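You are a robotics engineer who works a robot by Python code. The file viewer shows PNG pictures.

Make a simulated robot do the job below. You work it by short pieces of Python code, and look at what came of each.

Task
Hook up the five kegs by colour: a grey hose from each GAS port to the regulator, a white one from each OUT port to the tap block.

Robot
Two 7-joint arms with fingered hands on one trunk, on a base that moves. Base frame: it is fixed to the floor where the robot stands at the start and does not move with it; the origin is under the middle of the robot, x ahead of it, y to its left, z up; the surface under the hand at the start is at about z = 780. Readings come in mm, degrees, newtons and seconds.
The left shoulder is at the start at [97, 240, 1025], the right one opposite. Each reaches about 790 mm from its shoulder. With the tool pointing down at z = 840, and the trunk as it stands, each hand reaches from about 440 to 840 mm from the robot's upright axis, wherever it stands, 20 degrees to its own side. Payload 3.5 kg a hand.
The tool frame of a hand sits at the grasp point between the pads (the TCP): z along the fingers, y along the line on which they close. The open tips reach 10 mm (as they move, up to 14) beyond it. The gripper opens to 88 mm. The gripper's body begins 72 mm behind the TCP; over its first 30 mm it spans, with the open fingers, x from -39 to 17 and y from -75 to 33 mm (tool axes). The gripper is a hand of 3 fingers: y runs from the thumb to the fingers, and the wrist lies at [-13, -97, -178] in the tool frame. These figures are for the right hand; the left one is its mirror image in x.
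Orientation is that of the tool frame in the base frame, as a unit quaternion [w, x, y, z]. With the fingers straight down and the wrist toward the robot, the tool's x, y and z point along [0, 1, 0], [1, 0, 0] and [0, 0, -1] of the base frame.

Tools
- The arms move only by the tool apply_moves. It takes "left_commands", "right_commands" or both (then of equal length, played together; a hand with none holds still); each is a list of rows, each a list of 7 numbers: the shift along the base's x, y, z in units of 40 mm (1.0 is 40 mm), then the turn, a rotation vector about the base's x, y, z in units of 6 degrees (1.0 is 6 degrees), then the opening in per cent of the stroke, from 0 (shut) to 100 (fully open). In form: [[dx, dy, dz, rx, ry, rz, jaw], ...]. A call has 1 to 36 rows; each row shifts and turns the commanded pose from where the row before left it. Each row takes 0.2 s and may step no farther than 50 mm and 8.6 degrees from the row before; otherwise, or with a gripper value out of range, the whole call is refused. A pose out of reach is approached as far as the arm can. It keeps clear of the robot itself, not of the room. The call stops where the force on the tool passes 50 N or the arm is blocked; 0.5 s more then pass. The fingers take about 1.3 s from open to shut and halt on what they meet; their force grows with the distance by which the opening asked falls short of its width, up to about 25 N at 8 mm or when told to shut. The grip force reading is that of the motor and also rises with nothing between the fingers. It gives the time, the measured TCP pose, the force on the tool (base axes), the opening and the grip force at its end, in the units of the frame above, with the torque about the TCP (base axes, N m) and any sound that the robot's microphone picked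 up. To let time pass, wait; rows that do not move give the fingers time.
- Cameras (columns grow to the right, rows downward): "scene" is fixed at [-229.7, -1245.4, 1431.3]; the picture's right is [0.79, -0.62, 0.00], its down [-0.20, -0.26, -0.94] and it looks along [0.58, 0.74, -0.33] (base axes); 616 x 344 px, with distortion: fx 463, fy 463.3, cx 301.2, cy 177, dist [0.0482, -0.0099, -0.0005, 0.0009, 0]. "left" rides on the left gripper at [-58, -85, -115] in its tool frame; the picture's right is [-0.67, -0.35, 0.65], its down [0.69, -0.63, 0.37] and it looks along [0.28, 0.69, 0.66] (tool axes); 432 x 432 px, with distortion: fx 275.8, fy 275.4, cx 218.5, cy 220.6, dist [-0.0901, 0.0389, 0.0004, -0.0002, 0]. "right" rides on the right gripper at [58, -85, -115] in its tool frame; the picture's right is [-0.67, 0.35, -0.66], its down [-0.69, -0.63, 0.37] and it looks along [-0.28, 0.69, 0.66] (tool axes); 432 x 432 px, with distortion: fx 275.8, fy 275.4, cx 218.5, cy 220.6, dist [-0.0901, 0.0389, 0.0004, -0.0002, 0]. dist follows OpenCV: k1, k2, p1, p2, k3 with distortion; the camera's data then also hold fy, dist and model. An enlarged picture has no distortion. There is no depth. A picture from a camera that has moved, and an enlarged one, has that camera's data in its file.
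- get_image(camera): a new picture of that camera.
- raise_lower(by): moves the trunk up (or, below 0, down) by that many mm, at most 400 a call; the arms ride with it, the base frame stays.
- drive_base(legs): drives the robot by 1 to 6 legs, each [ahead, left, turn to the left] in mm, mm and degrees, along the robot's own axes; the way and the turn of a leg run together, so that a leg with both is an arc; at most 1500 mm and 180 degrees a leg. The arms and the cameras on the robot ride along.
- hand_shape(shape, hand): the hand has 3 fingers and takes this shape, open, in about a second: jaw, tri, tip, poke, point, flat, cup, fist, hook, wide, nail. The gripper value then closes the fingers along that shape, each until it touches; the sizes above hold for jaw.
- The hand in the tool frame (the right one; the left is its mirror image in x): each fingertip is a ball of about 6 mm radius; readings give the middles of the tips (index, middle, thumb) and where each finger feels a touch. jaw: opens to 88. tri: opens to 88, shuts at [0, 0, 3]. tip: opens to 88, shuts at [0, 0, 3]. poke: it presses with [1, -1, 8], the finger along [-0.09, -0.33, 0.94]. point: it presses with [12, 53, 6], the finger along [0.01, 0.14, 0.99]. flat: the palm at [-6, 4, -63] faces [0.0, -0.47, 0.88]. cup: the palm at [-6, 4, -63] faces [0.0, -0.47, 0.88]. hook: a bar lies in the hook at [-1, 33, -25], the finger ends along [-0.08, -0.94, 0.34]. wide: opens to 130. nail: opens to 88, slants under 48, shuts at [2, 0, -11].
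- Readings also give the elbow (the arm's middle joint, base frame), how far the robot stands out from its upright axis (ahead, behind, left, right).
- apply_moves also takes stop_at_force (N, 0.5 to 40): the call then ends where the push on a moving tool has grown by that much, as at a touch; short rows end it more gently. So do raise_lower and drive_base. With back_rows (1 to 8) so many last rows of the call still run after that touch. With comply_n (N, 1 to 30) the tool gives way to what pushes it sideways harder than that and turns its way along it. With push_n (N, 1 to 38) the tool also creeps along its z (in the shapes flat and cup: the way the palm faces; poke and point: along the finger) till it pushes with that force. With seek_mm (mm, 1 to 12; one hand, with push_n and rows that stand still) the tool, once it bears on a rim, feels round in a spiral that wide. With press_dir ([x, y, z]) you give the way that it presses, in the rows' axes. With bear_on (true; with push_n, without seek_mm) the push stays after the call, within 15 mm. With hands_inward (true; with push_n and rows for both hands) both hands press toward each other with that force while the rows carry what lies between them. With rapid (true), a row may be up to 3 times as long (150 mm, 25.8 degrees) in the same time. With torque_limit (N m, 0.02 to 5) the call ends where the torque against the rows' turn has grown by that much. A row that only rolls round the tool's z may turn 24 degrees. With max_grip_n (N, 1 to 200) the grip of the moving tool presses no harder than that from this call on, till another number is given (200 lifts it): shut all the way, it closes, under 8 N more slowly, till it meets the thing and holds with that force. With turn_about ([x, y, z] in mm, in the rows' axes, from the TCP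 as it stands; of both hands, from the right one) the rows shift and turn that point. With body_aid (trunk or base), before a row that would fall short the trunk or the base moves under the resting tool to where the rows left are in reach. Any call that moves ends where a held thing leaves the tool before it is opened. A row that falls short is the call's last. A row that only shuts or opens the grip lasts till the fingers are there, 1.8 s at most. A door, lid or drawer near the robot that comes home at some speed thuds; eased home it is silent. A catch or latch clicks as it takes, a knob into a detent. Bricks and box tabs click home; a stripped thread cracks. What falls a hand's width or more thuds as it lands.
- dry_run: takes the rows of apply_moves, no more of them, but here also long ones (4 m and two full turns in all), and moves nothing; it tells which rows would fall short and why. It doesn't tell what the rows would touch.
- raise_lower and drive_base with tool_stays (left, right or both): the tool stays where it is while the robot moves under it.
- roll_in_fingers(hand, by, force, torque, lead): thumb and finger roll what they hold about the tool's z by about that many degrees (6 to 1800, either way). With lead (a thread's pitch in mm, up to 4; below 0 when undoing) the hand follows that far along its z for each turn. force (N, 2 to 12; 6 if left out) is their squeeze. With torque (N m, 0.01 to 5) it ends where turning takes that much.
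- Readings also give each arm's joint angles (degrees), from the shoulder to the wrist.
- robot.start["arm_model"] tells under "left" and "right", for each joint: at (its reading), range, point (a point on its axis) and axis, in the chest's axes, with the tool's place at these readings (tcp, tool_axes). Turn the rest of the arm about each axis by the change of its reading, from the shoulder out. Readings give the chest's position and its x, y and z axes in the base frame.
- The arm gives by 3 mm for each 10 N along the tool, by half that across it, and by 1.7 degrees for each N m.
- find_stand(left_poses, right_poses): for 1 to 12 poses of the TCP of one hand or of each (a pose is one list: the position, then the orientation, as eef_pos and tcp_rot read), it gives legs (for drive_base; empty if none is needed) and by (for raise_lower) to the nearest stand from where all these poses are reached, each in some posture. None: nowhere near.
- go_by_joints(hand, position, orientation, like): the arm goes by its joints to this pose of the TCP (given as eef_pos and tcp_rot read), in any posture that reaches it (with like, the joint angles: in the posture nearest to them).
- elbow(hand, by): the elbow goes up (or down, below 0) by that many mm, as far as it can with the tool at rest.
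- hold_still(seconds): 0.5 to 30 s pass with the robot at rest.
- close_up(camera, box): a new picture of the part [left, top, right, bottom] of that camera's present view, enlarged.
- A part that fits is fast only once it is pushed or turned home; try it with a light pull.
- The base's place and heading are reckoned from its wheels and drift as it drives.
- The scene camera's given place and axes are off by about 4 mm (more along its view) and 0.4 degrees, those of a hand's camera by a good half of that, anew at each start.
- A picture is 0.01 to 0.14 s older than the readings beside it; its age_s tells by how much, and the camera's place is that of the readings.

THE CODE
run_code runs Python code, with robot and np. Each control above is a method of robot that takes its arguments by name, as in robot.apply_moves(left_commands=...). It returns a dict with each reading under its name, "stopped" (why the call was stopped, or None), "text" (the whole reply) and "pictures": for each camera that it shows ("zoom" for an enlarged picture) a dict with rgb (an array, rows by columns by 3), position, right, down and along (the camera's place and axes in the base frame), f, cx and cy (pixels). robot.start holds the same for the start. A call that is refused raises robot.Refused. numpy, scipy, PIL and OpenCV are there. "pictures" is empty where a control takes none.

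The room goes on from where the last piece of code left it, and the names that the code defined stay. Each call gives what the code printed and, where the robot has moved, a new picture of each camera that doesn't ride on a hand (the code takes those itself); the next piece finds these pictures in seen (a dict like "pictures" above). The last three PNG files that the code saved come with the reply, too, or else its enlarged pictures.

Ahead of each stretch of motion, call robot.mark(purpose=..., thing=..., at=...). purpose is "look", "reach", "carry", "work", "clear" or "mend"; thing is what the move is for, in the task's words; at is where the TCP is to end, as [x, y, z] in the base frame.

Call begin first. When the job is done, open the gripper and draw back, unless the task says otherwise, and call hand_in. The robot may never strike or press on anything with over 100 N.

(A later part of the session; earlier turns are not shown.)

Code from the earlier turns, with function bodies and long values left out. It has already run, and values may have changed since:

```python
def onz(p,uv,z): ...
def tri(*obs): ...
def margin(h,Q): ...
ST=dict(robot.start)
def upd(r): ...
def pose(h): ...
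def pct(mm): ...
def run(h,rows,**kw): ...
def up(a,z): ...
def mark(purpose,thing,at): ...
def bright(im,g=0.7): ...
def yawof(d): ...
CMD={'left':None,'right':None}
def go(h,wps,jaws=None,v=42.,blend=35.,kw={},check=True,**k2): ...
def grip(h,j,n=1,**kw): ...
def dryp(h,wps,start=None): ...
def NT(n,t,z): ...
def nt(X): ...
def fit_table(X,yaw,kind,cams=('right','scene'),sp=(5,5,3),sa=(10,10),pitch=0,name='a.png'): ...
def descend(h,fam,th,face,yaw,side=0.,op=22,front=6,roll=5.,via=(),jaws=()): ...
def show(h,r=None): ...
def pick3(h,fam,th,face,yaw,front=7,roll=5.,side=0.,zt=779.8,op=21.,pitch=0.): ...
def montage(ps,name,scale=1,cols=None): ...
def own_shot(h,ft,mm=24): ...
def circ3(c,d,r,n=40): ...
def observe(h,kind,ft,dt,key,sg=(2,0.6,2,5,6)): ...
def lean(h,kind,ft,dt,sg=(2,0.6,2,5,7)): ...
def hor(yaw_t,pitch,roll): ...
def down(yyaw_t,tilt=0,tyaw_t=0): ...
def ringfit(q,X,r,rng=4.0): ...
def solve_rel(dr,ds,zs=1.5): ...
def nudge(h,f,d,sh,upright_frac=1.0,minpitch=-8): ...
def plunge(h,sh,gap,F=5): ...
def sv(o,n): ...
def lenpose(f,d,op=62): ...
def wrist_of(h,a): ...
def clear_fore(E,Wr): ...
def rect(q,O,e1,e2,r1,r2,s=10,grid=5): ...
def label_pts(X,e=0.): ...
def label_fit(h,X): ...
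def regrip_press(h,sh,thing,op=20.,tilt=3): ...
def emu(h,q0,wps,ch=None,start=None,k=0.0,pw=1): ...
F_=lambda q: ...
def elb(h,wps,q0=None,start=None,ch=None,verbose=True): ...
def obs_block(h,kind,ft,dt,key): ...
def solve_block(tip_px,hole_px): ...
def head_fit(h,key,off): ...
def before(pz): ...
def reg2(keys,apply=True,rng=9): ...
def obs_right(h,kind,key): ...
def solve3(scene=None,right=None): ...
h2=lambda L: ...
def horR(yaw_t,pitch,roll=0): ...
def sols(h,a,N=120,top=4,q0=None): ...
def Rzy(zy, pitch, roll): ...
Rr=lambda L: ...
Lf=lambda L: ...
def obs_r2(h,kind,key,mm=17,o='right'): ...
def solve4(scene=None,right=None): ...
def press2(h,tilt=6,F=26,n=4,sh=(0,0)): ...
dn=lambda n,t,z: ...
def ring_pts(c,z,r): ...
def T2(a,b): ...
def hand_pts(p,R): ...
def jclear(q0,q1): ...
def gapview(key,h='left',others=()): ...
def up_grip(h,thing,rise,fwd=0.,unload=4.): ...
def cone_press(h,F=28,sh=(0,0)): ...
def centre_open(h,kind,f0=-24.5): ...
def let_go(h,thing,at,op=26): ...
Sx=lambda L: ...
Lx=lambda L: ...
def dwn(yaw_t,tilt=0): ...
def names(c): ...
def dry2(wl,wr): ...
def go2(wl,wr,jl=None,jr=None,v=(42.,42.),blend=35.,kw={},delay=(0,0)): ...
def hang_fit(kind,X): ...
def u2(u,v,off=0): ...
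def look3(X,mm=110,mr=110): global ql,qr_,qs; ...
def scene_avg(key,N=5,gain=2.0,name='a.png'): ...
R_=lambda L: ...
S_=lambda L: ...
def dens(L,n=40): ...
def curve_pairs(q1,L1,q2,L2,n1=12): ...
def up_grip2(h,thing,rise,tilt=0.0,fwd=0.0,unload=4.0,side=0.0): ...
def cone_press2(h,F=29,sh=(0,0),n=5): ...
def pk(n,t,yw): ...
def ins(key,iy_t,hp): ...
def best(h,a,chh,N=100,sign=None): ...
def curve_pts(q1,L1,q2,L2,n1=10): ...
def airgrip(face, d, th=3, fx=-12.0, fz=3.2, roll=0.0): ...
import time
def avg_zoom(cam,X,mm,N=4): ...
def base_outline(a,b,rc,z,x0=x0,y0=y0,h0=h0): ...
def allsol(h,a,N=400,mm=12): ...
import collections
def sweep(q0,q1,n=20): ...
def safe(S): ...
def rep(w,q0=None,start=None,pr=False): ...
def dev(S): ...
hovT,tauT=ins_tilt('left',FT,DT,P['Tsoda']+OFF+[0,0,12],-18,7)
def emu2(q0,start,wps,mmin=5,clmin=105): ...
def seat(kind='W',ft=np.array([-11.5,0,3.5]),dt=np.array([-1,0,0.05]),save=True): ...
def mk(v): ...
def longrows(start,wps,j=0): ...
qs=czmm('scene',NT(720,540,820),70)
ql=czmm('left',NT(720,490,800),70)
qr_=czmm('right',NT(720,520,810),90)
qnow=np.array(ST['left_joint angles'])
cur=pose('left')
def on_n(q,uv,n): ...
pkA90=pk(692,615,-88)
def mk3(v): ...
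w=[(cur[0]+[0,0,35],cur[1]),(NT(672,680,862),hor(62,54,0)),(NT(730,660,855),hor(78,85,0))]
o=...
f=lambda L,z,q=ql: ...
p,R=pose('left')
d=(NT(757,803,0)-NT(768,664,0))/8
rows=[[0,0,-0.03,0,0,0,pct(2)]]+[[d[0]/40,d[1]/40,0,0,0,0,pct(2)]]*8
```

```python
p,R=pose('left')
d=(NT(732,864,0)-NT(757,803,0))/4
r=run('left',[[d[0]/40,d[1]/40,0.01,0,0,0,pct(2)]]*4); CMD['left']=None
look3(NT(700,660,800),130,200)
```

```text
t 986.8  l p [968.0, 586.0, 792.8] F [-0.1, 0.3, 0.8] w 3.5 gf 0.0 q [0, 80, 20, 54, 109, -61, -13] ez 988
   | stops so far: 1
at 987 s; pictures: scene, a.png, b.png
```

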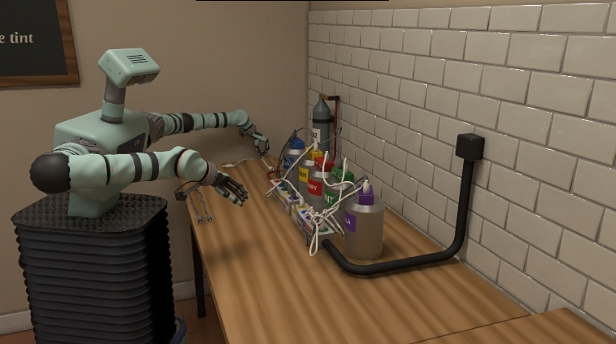

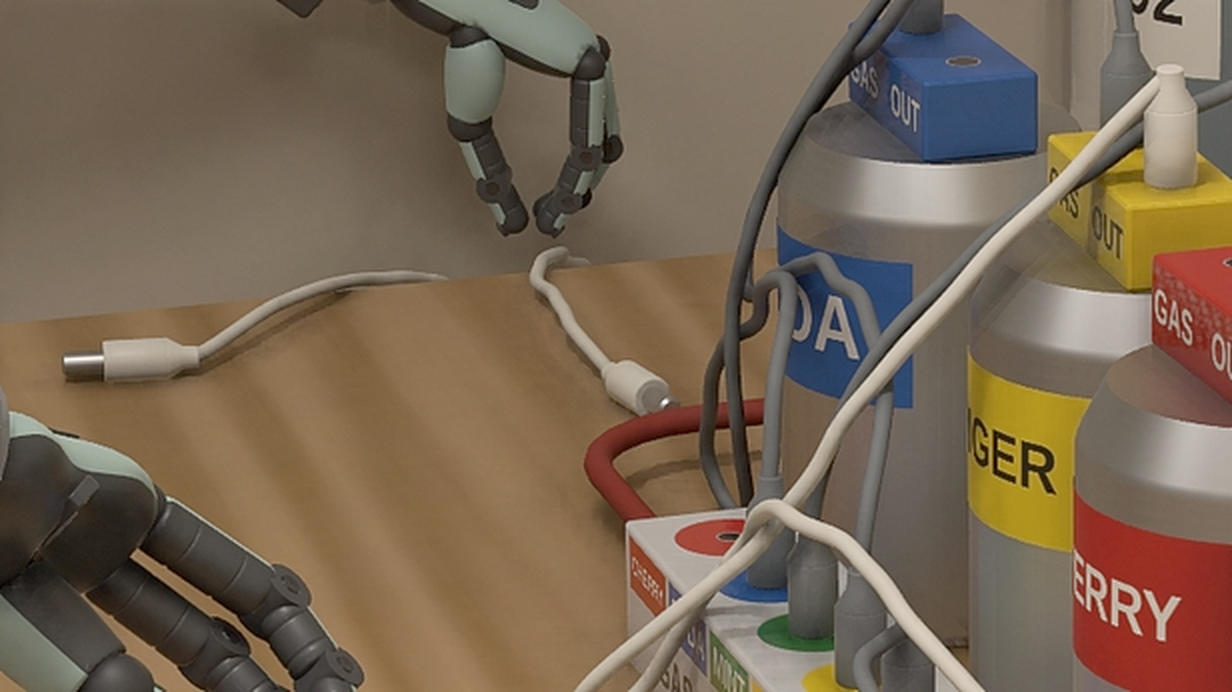

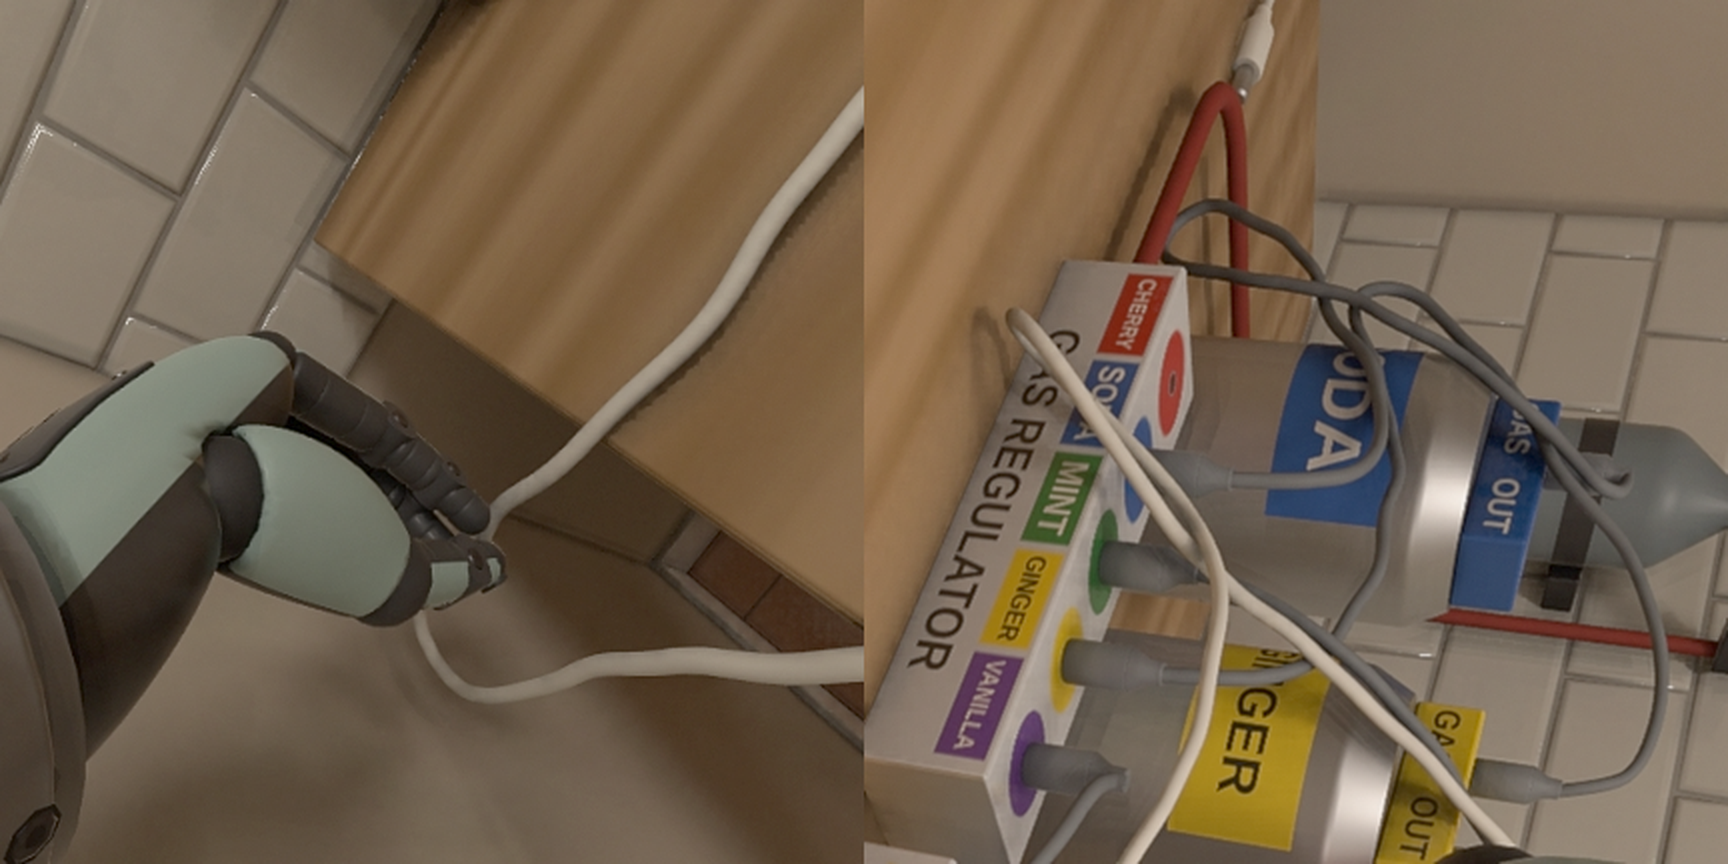

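```python
Xa=tri((qs,(655/2,395/2)),(qr_,((1247-864)/2,72/2))); print(nt(Xa[0]),Xa[1], nt(onz(qs,(655/2,395/2),787.8)), nt(onz(qs,(607/2,369/2),787.8)))
pkA=pk(715,612,-84)
qnow=np.array(ST['left_joint angles']); cur=pose('left')
w=[(cur[0]+[0,0,35],cur[1]),(NT(720,720,845),hor(88,86,0)),up(pkA,45)]
o=emu2(qnow,cur,w+[pkA],mmin=6,clmin=90); print(np.round(o[:3]),o[3][-1].round())
mark('mend','white hose for the soda keg',pkA[0])
if dryp('left',w):
    r=go('left',w,jaws=[pct(4),pct(22),pct(22)],v=40,blend=25)
look3(NT(700,640,800),130,200)
```

```text
[700.24 605.79 792.07] [1.7, 1.7] [704.74 623.66 787.8 ] [696.22 660.27 787.8 ]
[ 24. 185.  15.] [ -38.  123.   12.   97.   64.  -26.   98.  413.  721. 1155.  609.  636.  964.]
v 42 7 every row is in reach
left fingertips at the last pose, as now bent (base frame): [[883.0, 356.0, 833.0], [886.0, 370.0, 832.0], [869.0, 364.0, 832.0]]
t 989.7  l p [875.7, 365.2, 834.4] F [0.4, 0.6, 0.1] w 20.8 gf 0.1 q [-16, 105, 13, 101, 78, -51, 80] ez 1105
   | stops so far: 1
   err [-0.4  1.5 -1.5] ang 0.22 rows 9
at 990 s; pictures: scene, a.png, b.png
```

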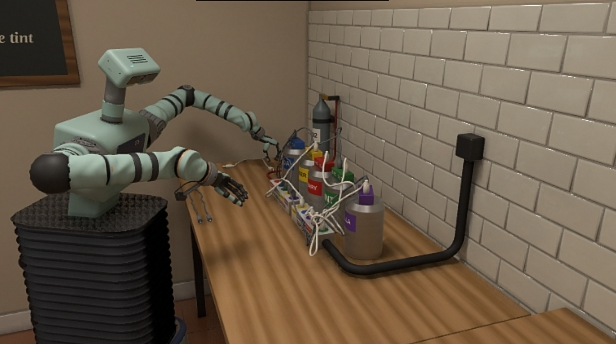

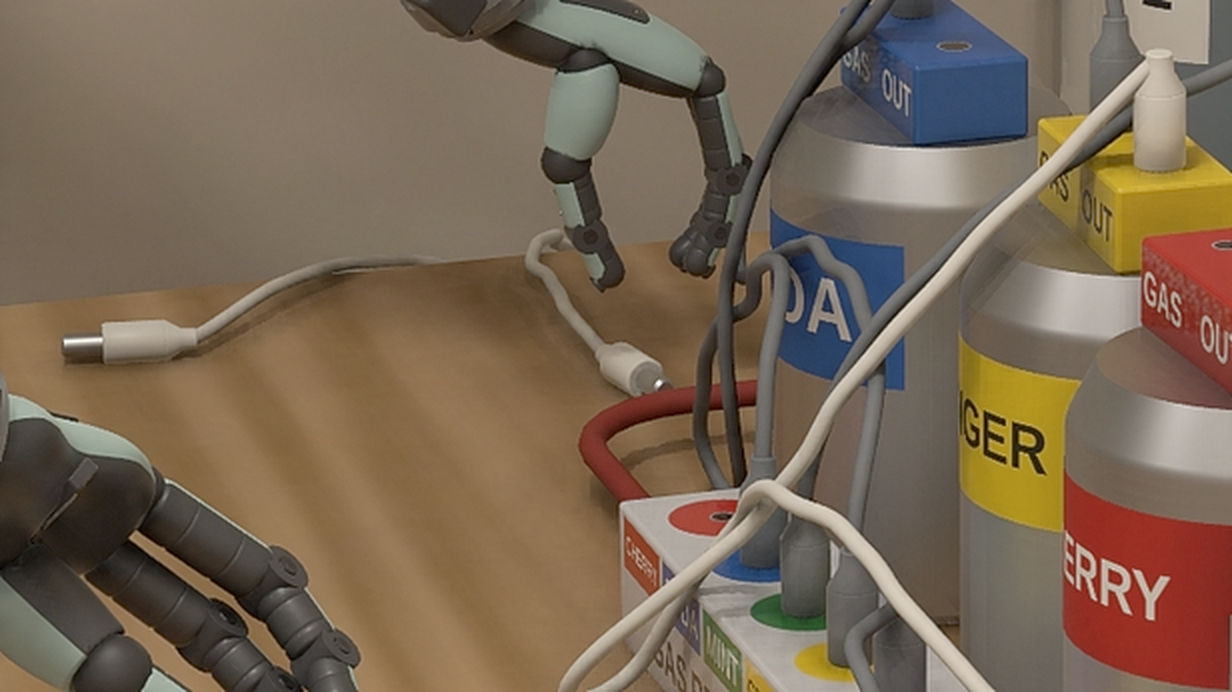

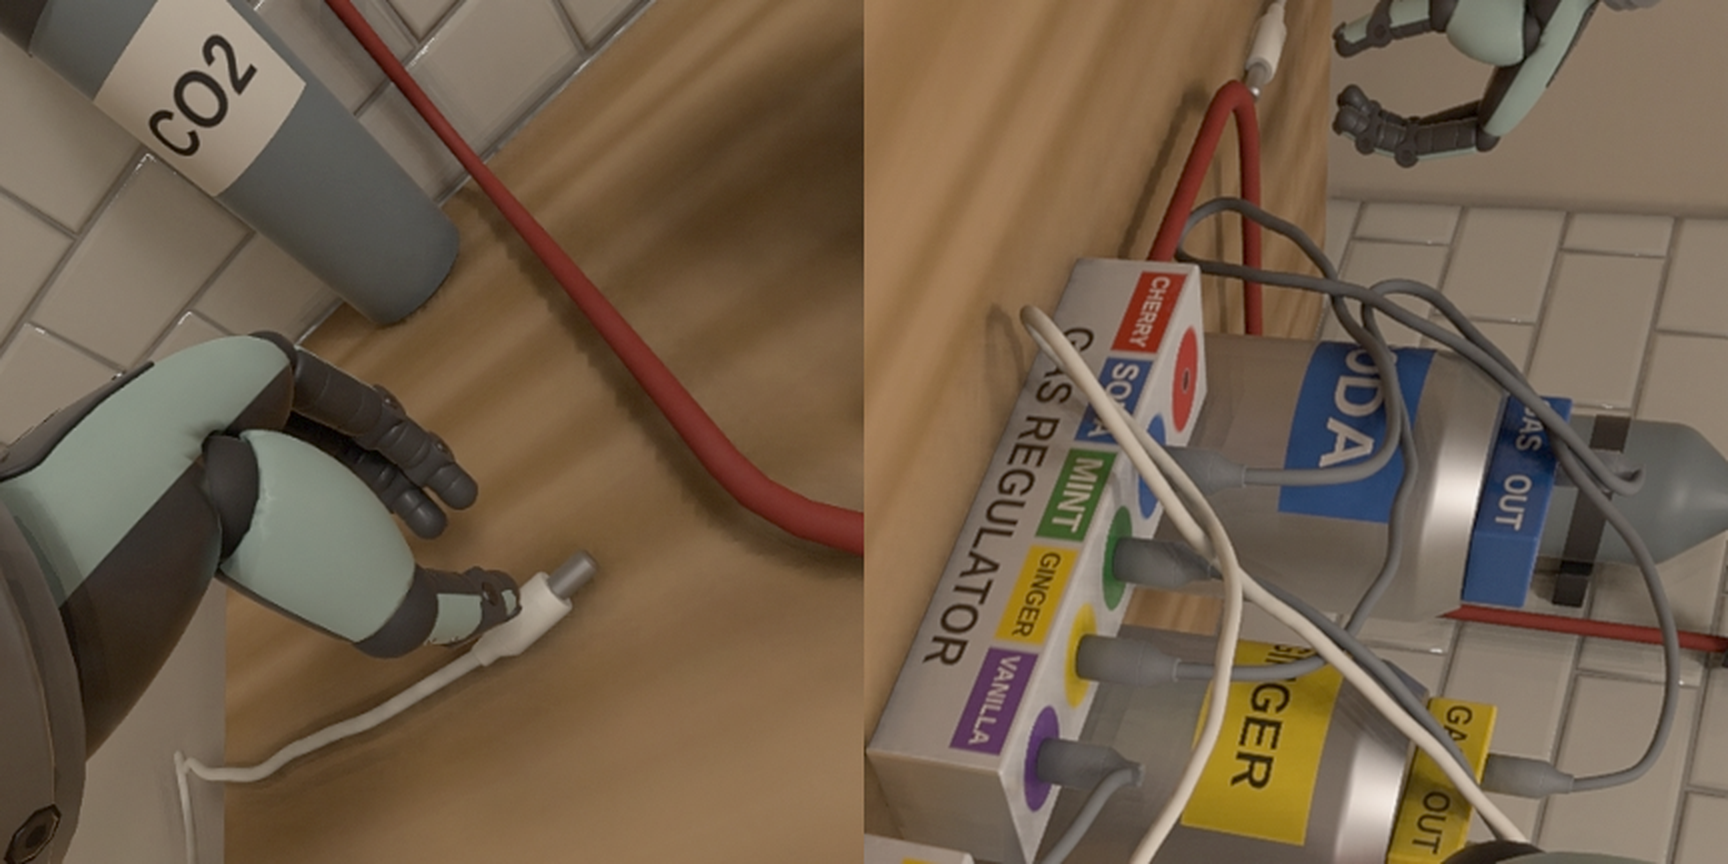

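```python
Xa=onz(ql,(555/2,592/2),787.8)
fa,da,ia=fit_table(Xa,-80-18.6,'W',cams=('left',),sp=(4,4,0.5),sa=(8,1.5))
hovO=ins('Osoda',-10,0)
for yw in (95,115):
    pb=pk(555,600,yw); Q,E=allsol('left',pb,N=400,mm=4)
    cl=collections.defaultdict(list)
    for q,e in zip(Q,E): cl[(int(np.sign(q[2])),int(np.sign(q[4])),int(np.sign(q[5])),int(np.sign(q[6])))].append((q,e))
    print('yaw',yw)
    for k,v in cl.items():
        v.sort(key=lambda a:a[1][2])
        for q,e in [v[0],v[len(v)//2],v[-1]]:
            ok=None
            for w in ([up(pb,25),(NT(570,500,860),hor(-45,60,0)),(NT(610,400,980),hor(-25,15,0)),up(hovO,12)],[up(pb,25),(NT(600,560,850),hor(-30,70,0)),(NT(640,420,980),hor(-20,20,0)),up(hovO,12)]):
                o=emu2(q,pb,w,mmin=3,clmin=85)
                if o: ok=(np.round(o[:3]),o[3][-1,:7].round())
            print('  ',k,q.round(),nt(e).round(),'m%.0f'%margin('left',q[None])[0],ok)
```

```text
plug [872.65 363.19 787.11] nt [711.23 622.56 787.11] yaw -98.2 pitch -1.2 sc 0.46
yaw 95
   (-1, -1, 1, 1) [  45.   90.  -43.   91. -110.  130.    0.] [ 436.  738. 1039.] m34 (array([  9., 197.,  26.]), array([  90.,  101.,  -85.,  116.,  135.,   25., -135.]))
   (-1, -1, 1, 1) [ 79.  95. -88.  92. -91. 114.   3.] [ 448.  721. 1092.] m50 None
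   (-1, -1, 1, 1) [ 120.   88. -143.   91.  -71.   98.    1.] [ 464.  679. 1146.] m4 (array([  3., 197.,  17.]), array([ 108.,  101., -106.,  116.,  -37.,  -27.,   64.]))
   (-1, -1, 1, -1) [  31.   78.  -16.   90. -143.  159.  -17.] [425. 740. 977.] m5 None
   (-1, -1, 1, -1) [  35.   83.  -25.   91. -126.  145.   -6.] [ 429.  742. 1003.] m19 None
   (-1, -1, 1, -1) [  44.   89.  -41.   91. -111.  131.   -0.] [ 436.  739. 1037.] m33 (array([ 14., 184.,  27.]), array([  30.,   74.,   -3.,  113., -147.,   26.,  123.]))
   (1, 1, 1, -1) [  92.    7.  104.   92.   11.  151. -117.] [466. 363. 967.] m13 None
   (1, 1, 1, -1) [106.  13. 122.  92.  19. 123. -91.] [ 480.  364. 1039.] m25 (array([  3., 197.,  18.]), array([120.,  -4., 120., 115., 125., 131., -58.]))
   (1, 1, 1, -1) [118.  25. 140.  91.  13. 101. -68.] [ 493.  397. 1116.] m7 None
   (1, -1, 1, -1) [-61. 134.  37.  83. -67. 102.  -4.] [ 452.  669. 1138.] m5 (array([  8., 197.,  22.]), array([-27., 132.,  19., 109., -42., -41.,  95.]))
   (1, -1, 1, -1) [-54. 138.  26.  83. -59.  98.  -6.] [ 455.  650. 1151.] m9 (array([ 10., 197.,   8.]), array([-40., 125.,  38., 108., -41., -33.,  83.]))
   (1, -1, 1, -1) [-50. 143.  16.  83. -50.  95. -10.] [ 459.  628. 1163.] m4 (array([  5., 197.,  21.]), array([  31.,   77.,   -6.,  113., -150.,   24.,  130.]))
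yaw 115
   (1, -1, -1, -1) [  95.   14.  111.   90.  -35. -158. -148.] [487. 387. 992.] m6 (array([  4., 197.,   5.]), array([ 134.,    7.,  136.,  115.,   22., -124., -165.]))
   (1, -1, -1, -1) [ 108.   21.  127.   89.  -71. -127. -166.] [ 498.  397. 1060.] m6 None
   (1, -1, -1, -1) [ -49.  143.    8.   81. -160.  -91. -129.] [ 457.  631. 1165.] m4 None
   (-1, -1, 1, 1) [  24.   72.   -1.   88. -140.  156.    2.] [408. 746. 948.] m8 None
   (-1, -1, 1, 1) [ 50.  96. -55.  89. -87. 112.  19.] [ 429.  744. 1067.] m51 (array([ 10., 197.,  32.]), array([ 128.,   99., -130.,  115.,  123.,   31., -123.]))
   (-1, -1, 1, 1) [ 119.   92. -143.   89.  -61.   94.   13.] [ 453.  697. 1142.] m4 (array([  4., 197.,  19.]), array([ 108.,  101., -106.,  116.,  -37.,  -27.,   64.]))
   (1, -1, 1, -1) [-50. 140.  13.  81. -38.  92.  -0.] [ 455.  644. 1160.] m7 (array([  8., 197.,  26.]), array([  90.,  101.,  -86.,  116.,  135.,   25., -135.]))
   (1, -1, 1, -1) [-50. 141.  11.  81. -36.  92.  -1.] [ 456.  638. 1162.] m6 (array([  7., 197.,  25.]), array([  89.,  101.,  -84.,  116.,  135.,   25., -135.]))
   (1, -1, 1, -1) [-49. 143.   8.  81. -34.  91.  -3.] [ 457.  631. 1165.] m4 (array([  5., 197.,  51.]), array([ 102.,  101.,  -99.,  116.,  131.,   27., -131.]))
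   (1, 1, 1, -1) [  95.   14.  111.   90.    8.  158. -106.] [487. 387. 992.] m6 None
   (1, 1, 1, -1) [111.  24. 131.  89.  19. 122. -71.] [ 501.  404. 1078.] m16 (array([ 12., 197.,  10.]), array([132.,   6., 134., 115., 117., 125., -70.]))
   (1, 1, 1, -1) [119.  33. 142.  89.  14. 106. -55.] [ 504.  436. 1127.] m5 None
   (1, -1, 1, 1) [-59. 131.  32.  81. -53.  96.   8.] [ 445.  680. 1140.] m7 (array([ 10., 197.,   9.]), array([-31., 129.,  26., 109., -42., -37.,  89.]))
   (1, -1, 1, 1) [-53. 136.  20.  81. -45.  93.   4.] [ 451.  660. 1152.] m11 (array([ 12., 197.,  26.]), array([  31.,   78.,   -6.,  113., -151.,   24.,  132.]))
   (1, -1, 1, 1) [-50. 140.  13.  81. -38.  92.   0.] [ 454.  644. 1160.] m7 (array([  8., 197.,  26.]), array([  90.,  101.,  -86.,  116.,  135.,   25., -135.]))
   (-1, -1, 1, -1) [  24.   71.   -0.   88. -144.  159.   -0.] [408. 744. 944.] m5 None
   (-1, -1, 1, -1) [  24.   71.   -0.   88. -144.  159.   -0.] [408. 744. 944.] m5 None
   (-1, -1, 1, -1) [  24.   71.   -0.   88. -144.  159.   -0.] [408. 744. 944.] m5 None
at 990 s; pictures: a.png
```

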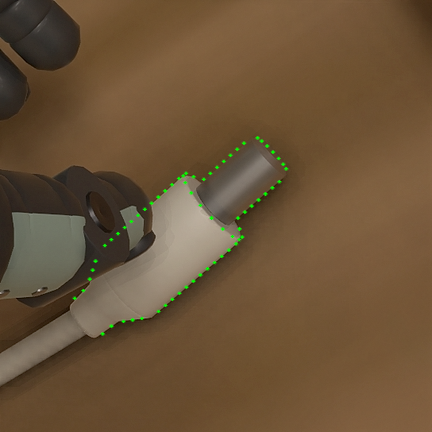

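```python
pkA,_,_=pick3('left','B',3,fa,yawof(da),op=22,front=7.8,roll=0)
qnow=np.array(ST['left_joint angles']); cur=pose('left')
o=emu2(qnow,cur,[pkA]); qp=o[3][-1,:7]; print(qp.round(),o[:3])
def mk4(v):
    return [(pkA[0]+[0,0,14],pkA[1]),(NT(v[0],v[1],812),hor(v[2],v[3],0)),(NT(v[4],v[5],818),hor(v[6],v[7],0)),(NT(v[8],v[9],v[10]),hor(v[11],v[12],0)),(NT(575,120,v[13]),hor(v[14],v[15],0)),(NT(625,42,885),hor(0,10,0))]
lo=np.array([600,590,50,70, 550,460,0,60, 540,290,830,-30,45, 870,-15,20.]); hi=np.array([650,630,100,90, 590,520,60,85, 570,350,855,10,68, 895,5,40.])
rng=np.random.default_rng(4); t0=time.time(); found=[]; N=0
while time.time()-t0<80:
    N+=1; v=rng.uniform(lo,hi)
    o=emu2(qp,pkA,mk4(v)+[hovT],mmin=6,clmin=92)
    if o: found.append((o,v))
print(N,len(found))
found.sort(key=lambda a:-min(a[0][0],15)+a[0][2]/2-min(a[0][1],110)/4)
for o,v in found[:6]: print('m %.0f cl %.0f step %.0f'%o[:3],'q6 %.0f'%(np.abs(o[3][:,5]).min()),v.round(),o[3][-1,:10].round())
```

```text
[-35. 123.   9.  97.  70. -28.  97.] (np.float64(24.364741364653838), 188.1889067083804, np.float64(19.388844480765602))
951 23
m 10 cl 113 step 13 q6 1 [616. 601.  51.  89. 570. 511.  55.  85. 564. 299. 844. -27.  65. 880.  -7.  22.] [ 74.  22. -59.  78.  -5. -66.  18. 465. 416. 904.]
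m 9 cl 120 step 12 q6 3 [643. 619.  53.  80. 584. 494.  48.  79. 545. 349. 843. -21.  53. 890.  -9.  31.] [ 74.  21. -58.  78.  -6. -66.  18. 464. 416. 903.]
m 8 cl 121 step 13 q6 0 [644. 609.  51.  87. 589. 496.  26.  63. 554. 330. 848.  -3.  63. 876.   4.  27.] [ 84.  26. -74.  78.   3. -72.  33. 486. 411. 952.]
m 6 cl 121 step 11 q6 16 [650. 618.  70.  83. 582. 499.  36.  65. 554. 340. 851. -25.  46. 880.   3.  32.] [ 78.  24. -65.  78.  -2. -69.  25. 476. 415. 925.]
m 8 cl 121 step 16 q6 0 [615. 625.  52.  87. 552. 514.  46.  85. 556. 326. 846. -18.  65. 893.   5.  26.] [ 81.  25. -69.  78.   0. -70.  29. 481. 414. 937.]
m 8 cl 120 step 15 q6 6 [613. 630.  60.  83. 565. 480.  26.  69. 565. 316. 844. -29.  47. 872.  -9.  37.] [ 74.  22. -59.  78.  -6. -66.  18. 465. 416. 904.]
at 990 s; pictures: none, as the robot has not moved
```

```python
r=robot.elbow(hand='left',by=-125); upd(r); show('left'); CMD['left']=None
qnow=np.array(ST['left_joint angles']); cur=pose('left')
fa,da,ia=fit_table(fa,yawof(da),'W',cams=('left',),sp=(4,4,0.5),sa=(8,1.5))
pkA,_,_=pick3('left','B',3,fa,yawof(da),op=22,front=7.8,roll=0)
o=emu2(qnow,cur,[pkA]); qp=o[3][-1,:7]; print(qp.round(),o[:3])
t0=time.time(); found=[]; N=0
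while time.time()-t0<70:
    N+=1; v=rng.uniform(lo,hi)
    o=emu2(qp,pkA,mk4(v)+[hovT],mmin=6,clmin=92)
    if o: found.append((o,v))
print(N,len(found))
found.sort(key=lambda a:-min(a[0][0],15)+a[0][2]/2-min(a[0][1],110)/4-min(np.abs(a[0][3][:,5]).min(),30)/4)
for o,v in found[:6]: print('m %.0f cl %.0f step %.0f'%o[:3],'q6 %.0f'%(np.abs(o[3][:,5]).min()),v.round(),o[3][-1,:10].round())
```

```text
t 991.0  l p [875.2, 365.2, 835.3] F [-0.4, 0.3, 0.2] w 20.8 gf 0.1 q [3, 82, 15, 103, 76, -77, 73] ez 994
plug [872.39 362.91 786.69] nt [711.07 622.21 786.69] yaw -98.4 pitch -0.9 sc 0.47
[  4.  78.  10. 100.  72. -75.  76.] (np.float64(43.2770016579379), 188.1889067083804, np.float64(3.090286601652128))
588 294
m 20 cl 121 step 6 q6 59 [649. 592.  57.  74. 587. 470.  23.  84. 567. 303. 835. -16.  64. 885.  -4.  39.] [ 75.  22. -60.  78.  -5. -67.  19. 467. 416. 907.]
m 16 cl 121 step 6 q6 59 [615. 599.  64.  81. 573. 494.  30.  82. 561. 346. 842. -11.  66. 887.   4.  38.] [ 79.  24. -66.  78.  -1. -69.  25. 477. 415. 926.]
m 17 cl 112 step 7 q6 56 [611. 600.  68.  72. 567. 510.   6.  80. 569. 302. 838. -30.  59. 889. -10.  40.] [ 72.  20. -55.  78.  -7. -65.  15. 459. 416. 895.]
m 17 cl 111 step 7 q6 53 [615. 592.  78.  77. 588. 488.  18.  76. 554. 302. 837. -20.  65. 874.  -7.  36.] [ 73.  21. -57.  78.  -6. -66.  17. 462. 416. 899.]
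m 16 cl 114 step 7 q6 56 [635. 612.  85.  72. 562. 471.   5.  79. 561. 307. 836. -11.  62. 879.   5.  31.] [ 78.  24. -65.  78.  -2. -69.  25. 476. 415. 924.]
m 20 cl 117 step 7 q6 59 [626. 624.  72.  76. 579. 474.  16.  85. 569. 328. 842. -22.  62. 890.  -1.  36.] [ 75.  22. -60.  78.  -5. -67.  20. 468. 416. 908.]
at 991 s; pictures: scene, a.png
```

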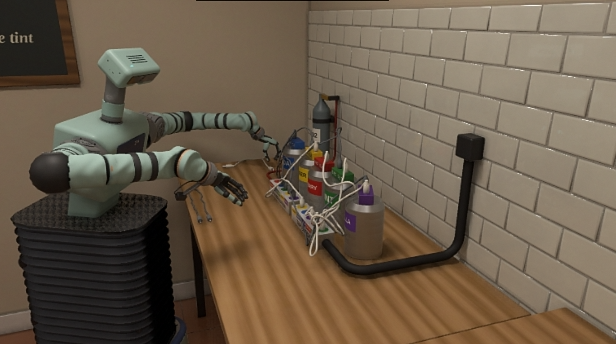

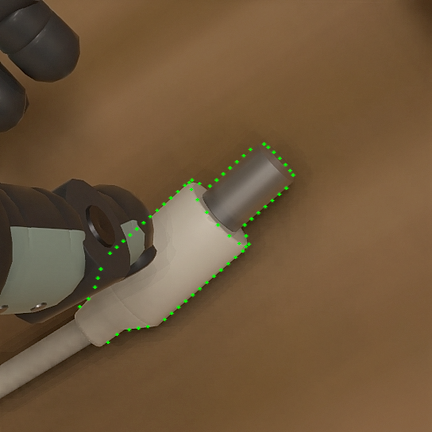

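```python
V4=np.array([626,618,70,78, 572,474,16,84, 550,325,842,-25,62, 888,-3,34.])
def mk4(v):
    return [(pkA[0]+[0,0,14],pkA[1]),(NT(v[0],v[1],812),hor(v[2],v[3],0)),(NT(v[4],v[5],818),hor(v[6],v[7],0)),(NT(v[8],v[9],v[10]),hor(v[11],v[12],0)),(NT(560,120,v[13]),hor(v[14],v[15],0)),(NT(622,42,885),hor(0,10,0))]
o=emu2(qp,pkA,mk4(V4)+[hovT],mmin=6,clmin=92); print(np.round(o[:3]))
ft,dt,dz=descend('left','B',3,fa,yawof(da),op=22,front=7.8,roll=0)
r=run('left',[[0,0,0.04,0,0,0,pct(22)],[0,0,0,0,0,0,pct(22)]]); CMD['left']=None
```

```text
[ 17. 106.   8.]
t 992.9  l p [876.5, 374.7, 791.3] F [-0.4, 1.0, 0.8] w 20.8 gf 0.1 q [4, 79, 10, 100, 72, -75, 77] ez 973
   | stops so far: 1
   err [ 1.5 -0.9 -1.1] ang 0.42 rows 4
t 993.6  l p [875.7, 374.4, 789.6] F [0.6, 0.6, 1.9] w 21.2 gf 0.0 q [4, 78, 10, 101, 71, -75, 77] ez 975
   | left_touch: [-, [13.3, 14.9, 9.5], -]
   | stops so far: 1
   above nominal -1.3 xy [ 0.74 -1.22]
t 994.0  l p [875.9, 374.4, 789.8] F [0.4, 0.4, 0.3] w 21.1 gf 0.0 q [4, 78, 10, 101, 72, -75, 77] ez 975
   | left_touch: [-, [13.0, 15.6, 9.9], -]
   | stops so far: 1
at 994 s; pictures: scene
```

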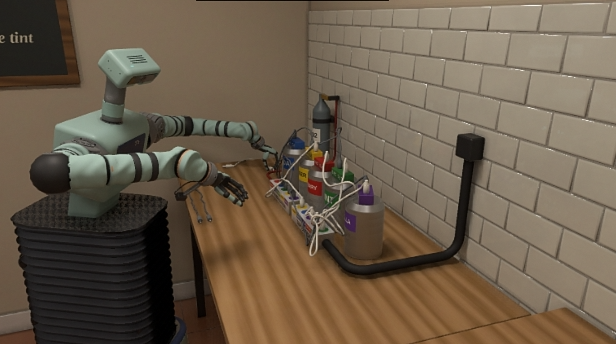

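```python
r=run('left',[[0,0,0.012,0,0,0,0]],max_grip_n=6); CMD['left']=None
r=grip('left',0)
f1,d1,s_=seat(ft=np.array([-11.5,0,3.5]))
print(ST['left_fingertips'])
```

```text
t 995.2  l p [875.8, 374.5, 789.8] F [-0.8, -0.6, 0.0] w 11.2 gf 6.0 q [4, 78, 10, 101, 72, -75, 77] ez 975
   | left_touch: [[-4.8, 7.1, 2.7], [9.6, 7.8, 4.1], [0.2, -8.6, 3.0]]
   | stops so far: 1
t 995.5  l p [875.9, 374.5, 789.8] F [-0.2, -0.2, -0.3] w 11.6 gf 5.6 q [4, 78, 10, 101, 72, -75, 77] ez 975
   | left_touch: [[-4.9, 7.4, 3.5], [10.0, 7.7, 2.9], [0.5, -7.8, 2.6]]
   | stops so far: 1
inhand [-11.71   1.55   3.04] yaw -3.3 pitch 3.3 z0 2.4 y0 2.2 sc 0.212 [0.71]
   seat -0.7 pitch 3.3
[[-5.0, 11.0, 3.1], [9.3, 12.4, 3.6], [0.3, -11.6, 2.2]]
at 996 s; pictures: scene, a.png
```

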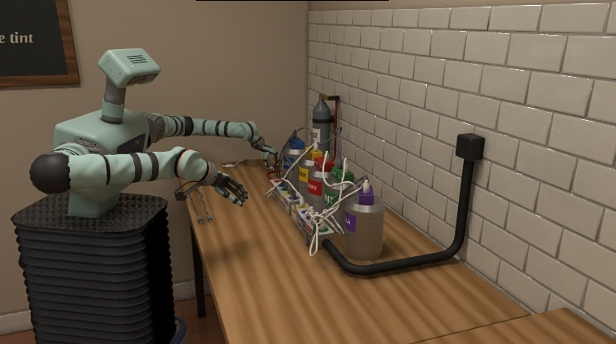

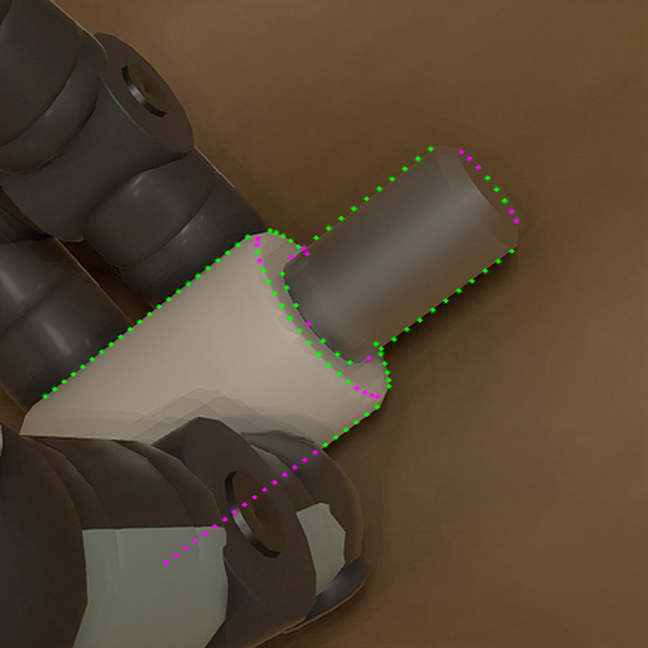

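```python
mark('carry','white hose plug to the soda port of the tap block',hovT[0])
p,R=pose('left'); W=mk4(V4); W[0]=(p+[0,0,14],R)
q_0=own_shot('left',np.array([-11.5,0,3.5]))
r=grip('left',0,max_grip_n=14)
r=go('left',W[:4],v=36,blend=30,check=False)
q_a=own_shot('left',np.array([-11.5,0,3.5]))
montage([bright(q_0['rgb']),bright(q_a['rgb'])],'c.png',1.5)
look3(NT(600,500,820),260,300)
```

```text
t 996.2  l p [876.0, 374.5, 789.7] F [-0.3, 0.0, 0.5] w 11.4 gf 14.2 q [4, 78, 10, 101, 72, -75, 77] ez 975
   | left_touch: [[-5.4, 7.1, 3.0], [9.1, 7.9, 2.7], [0.4, -7.4, 1.9]]
   | stops so far: 1
t 1001.8  l p [623.7, 131.1, 843.3] F [-0.5, -0.2, 0.3] w 10.4 gf 13.9 q [38, 71, -17, 126, 99, -68, -26] ez 948
   | left_touch: [[-5.1, 6.7, 3.0], [8.9, 7.3, 1.8], [-1.6, -7.9, 2.7]]
   | stops so far: 1
   err [-1.2 -1.5  1.3] ang 0.35 rows 23
at 1004 s; pictures: scene, c.png, a.png, b.png
```

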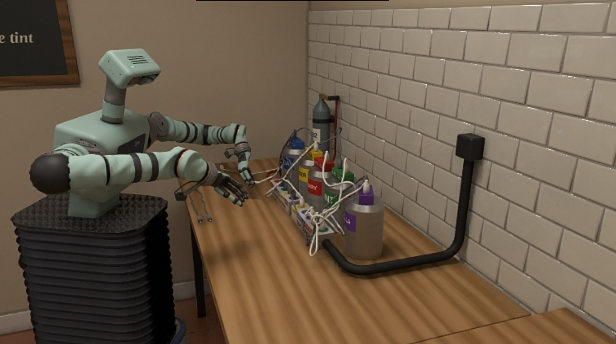

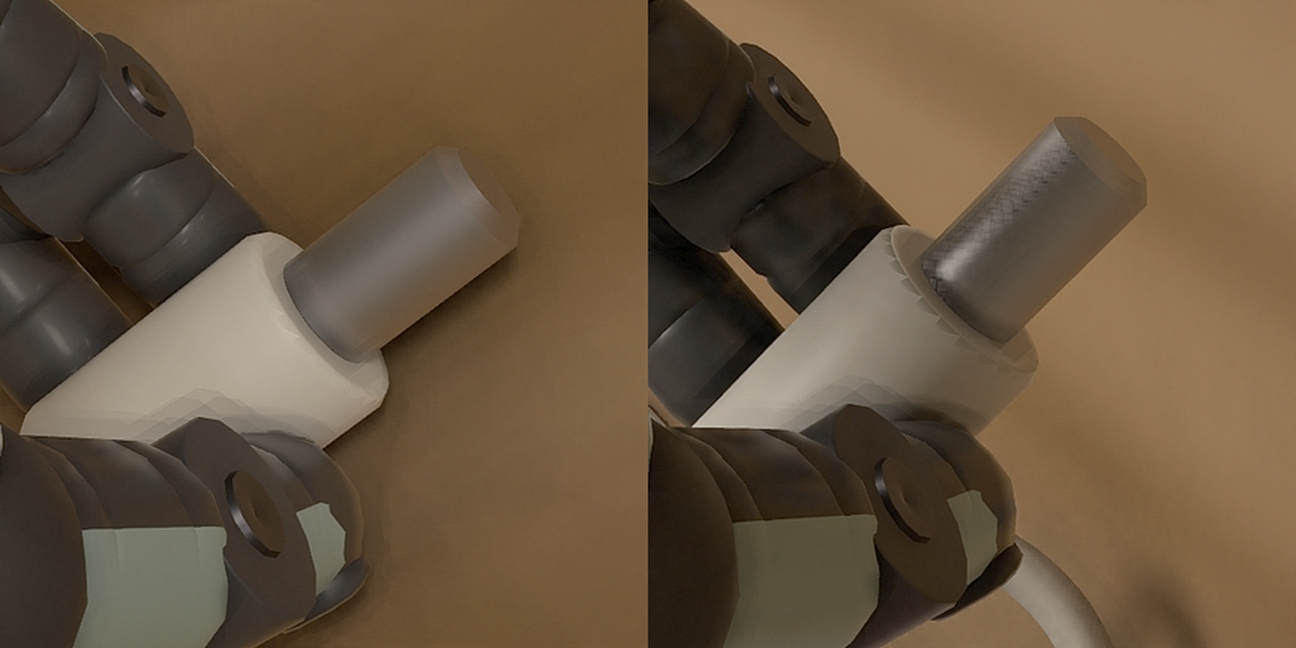

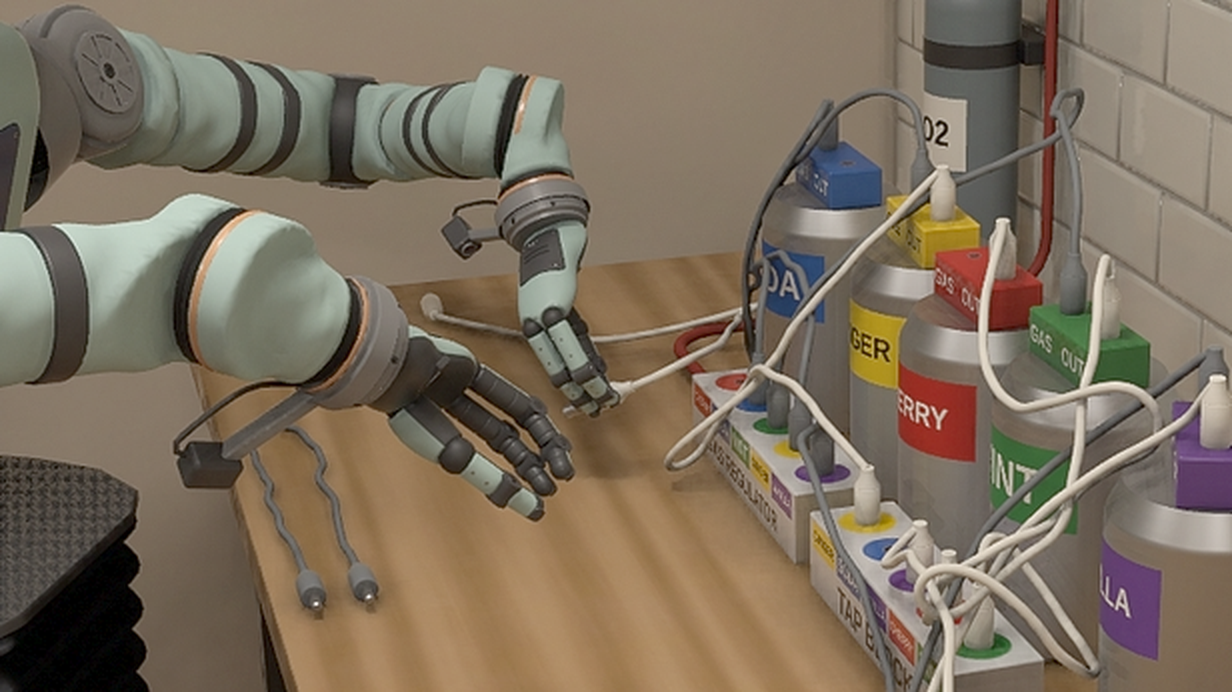

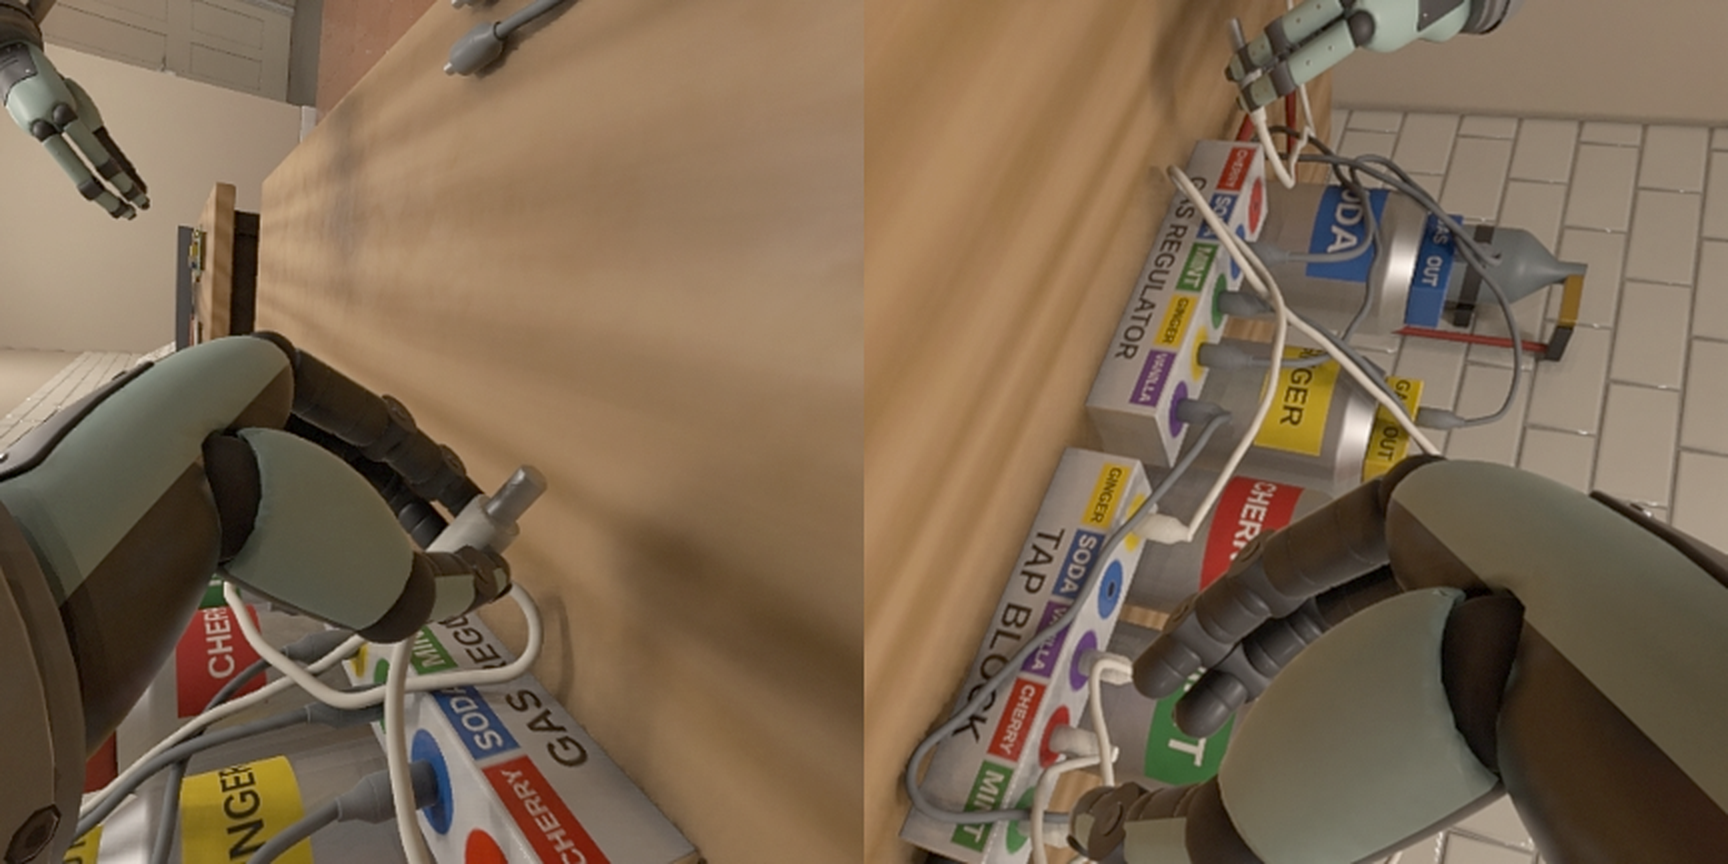

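```python
r=grip('left',0,max_grip_n=20)
qnow=np.array(ST['left_joint angles']); cur=pose('left')
w=[(NT(530,200,865),hor(-15,50,0)),(NT(560,70,890),hor(-3,24,0))]
o=emu2(qnow,cur,w+[hovT],mmin=4,clmin=85); print(None if o is None else np.round(o[:3]))
if o: r=go('left',w,v=36,blend=30,check=False)
q_b=own_shot('left',np.array([-11.5,0,3.5]))
montage([bright(q_a['rgb']),bright(q_b['rgb'])],'c.png',1.5)
look3(NT(600,300,850),260,300)
```

```text
t 1007.7  l p [623.8, 131.1, 843.4] F [0.0, -0.4, 0.0] w 8.7 gf 20.2 q [38, 71, -17, 126, 99, -68, -26] ez 948
   | left_touch: [[-0.6, 7.0, 2.8], [8.7, 4.4, 1.6], [-0.9, -8.2, 2.5]]
   | stops so far: 1
[ 16. 106.   7.]
t 1009.7 stopped in row 8 (left hand): the held thing left the tool; the commanded pose is now the measured one l p [560.6, -23.6, 873.5] F [-0.6, 0.6, 0.6] w 0.0 gf 15.5 q [61, 40, -40, 123, 51, -90, 11] ez 892
   | stops so far: 1
   err [  7.5  88.7 -16.5] ang 18.93 rows 10
at 1010 s; pictures: scene, c.png, a.png, b.png
```

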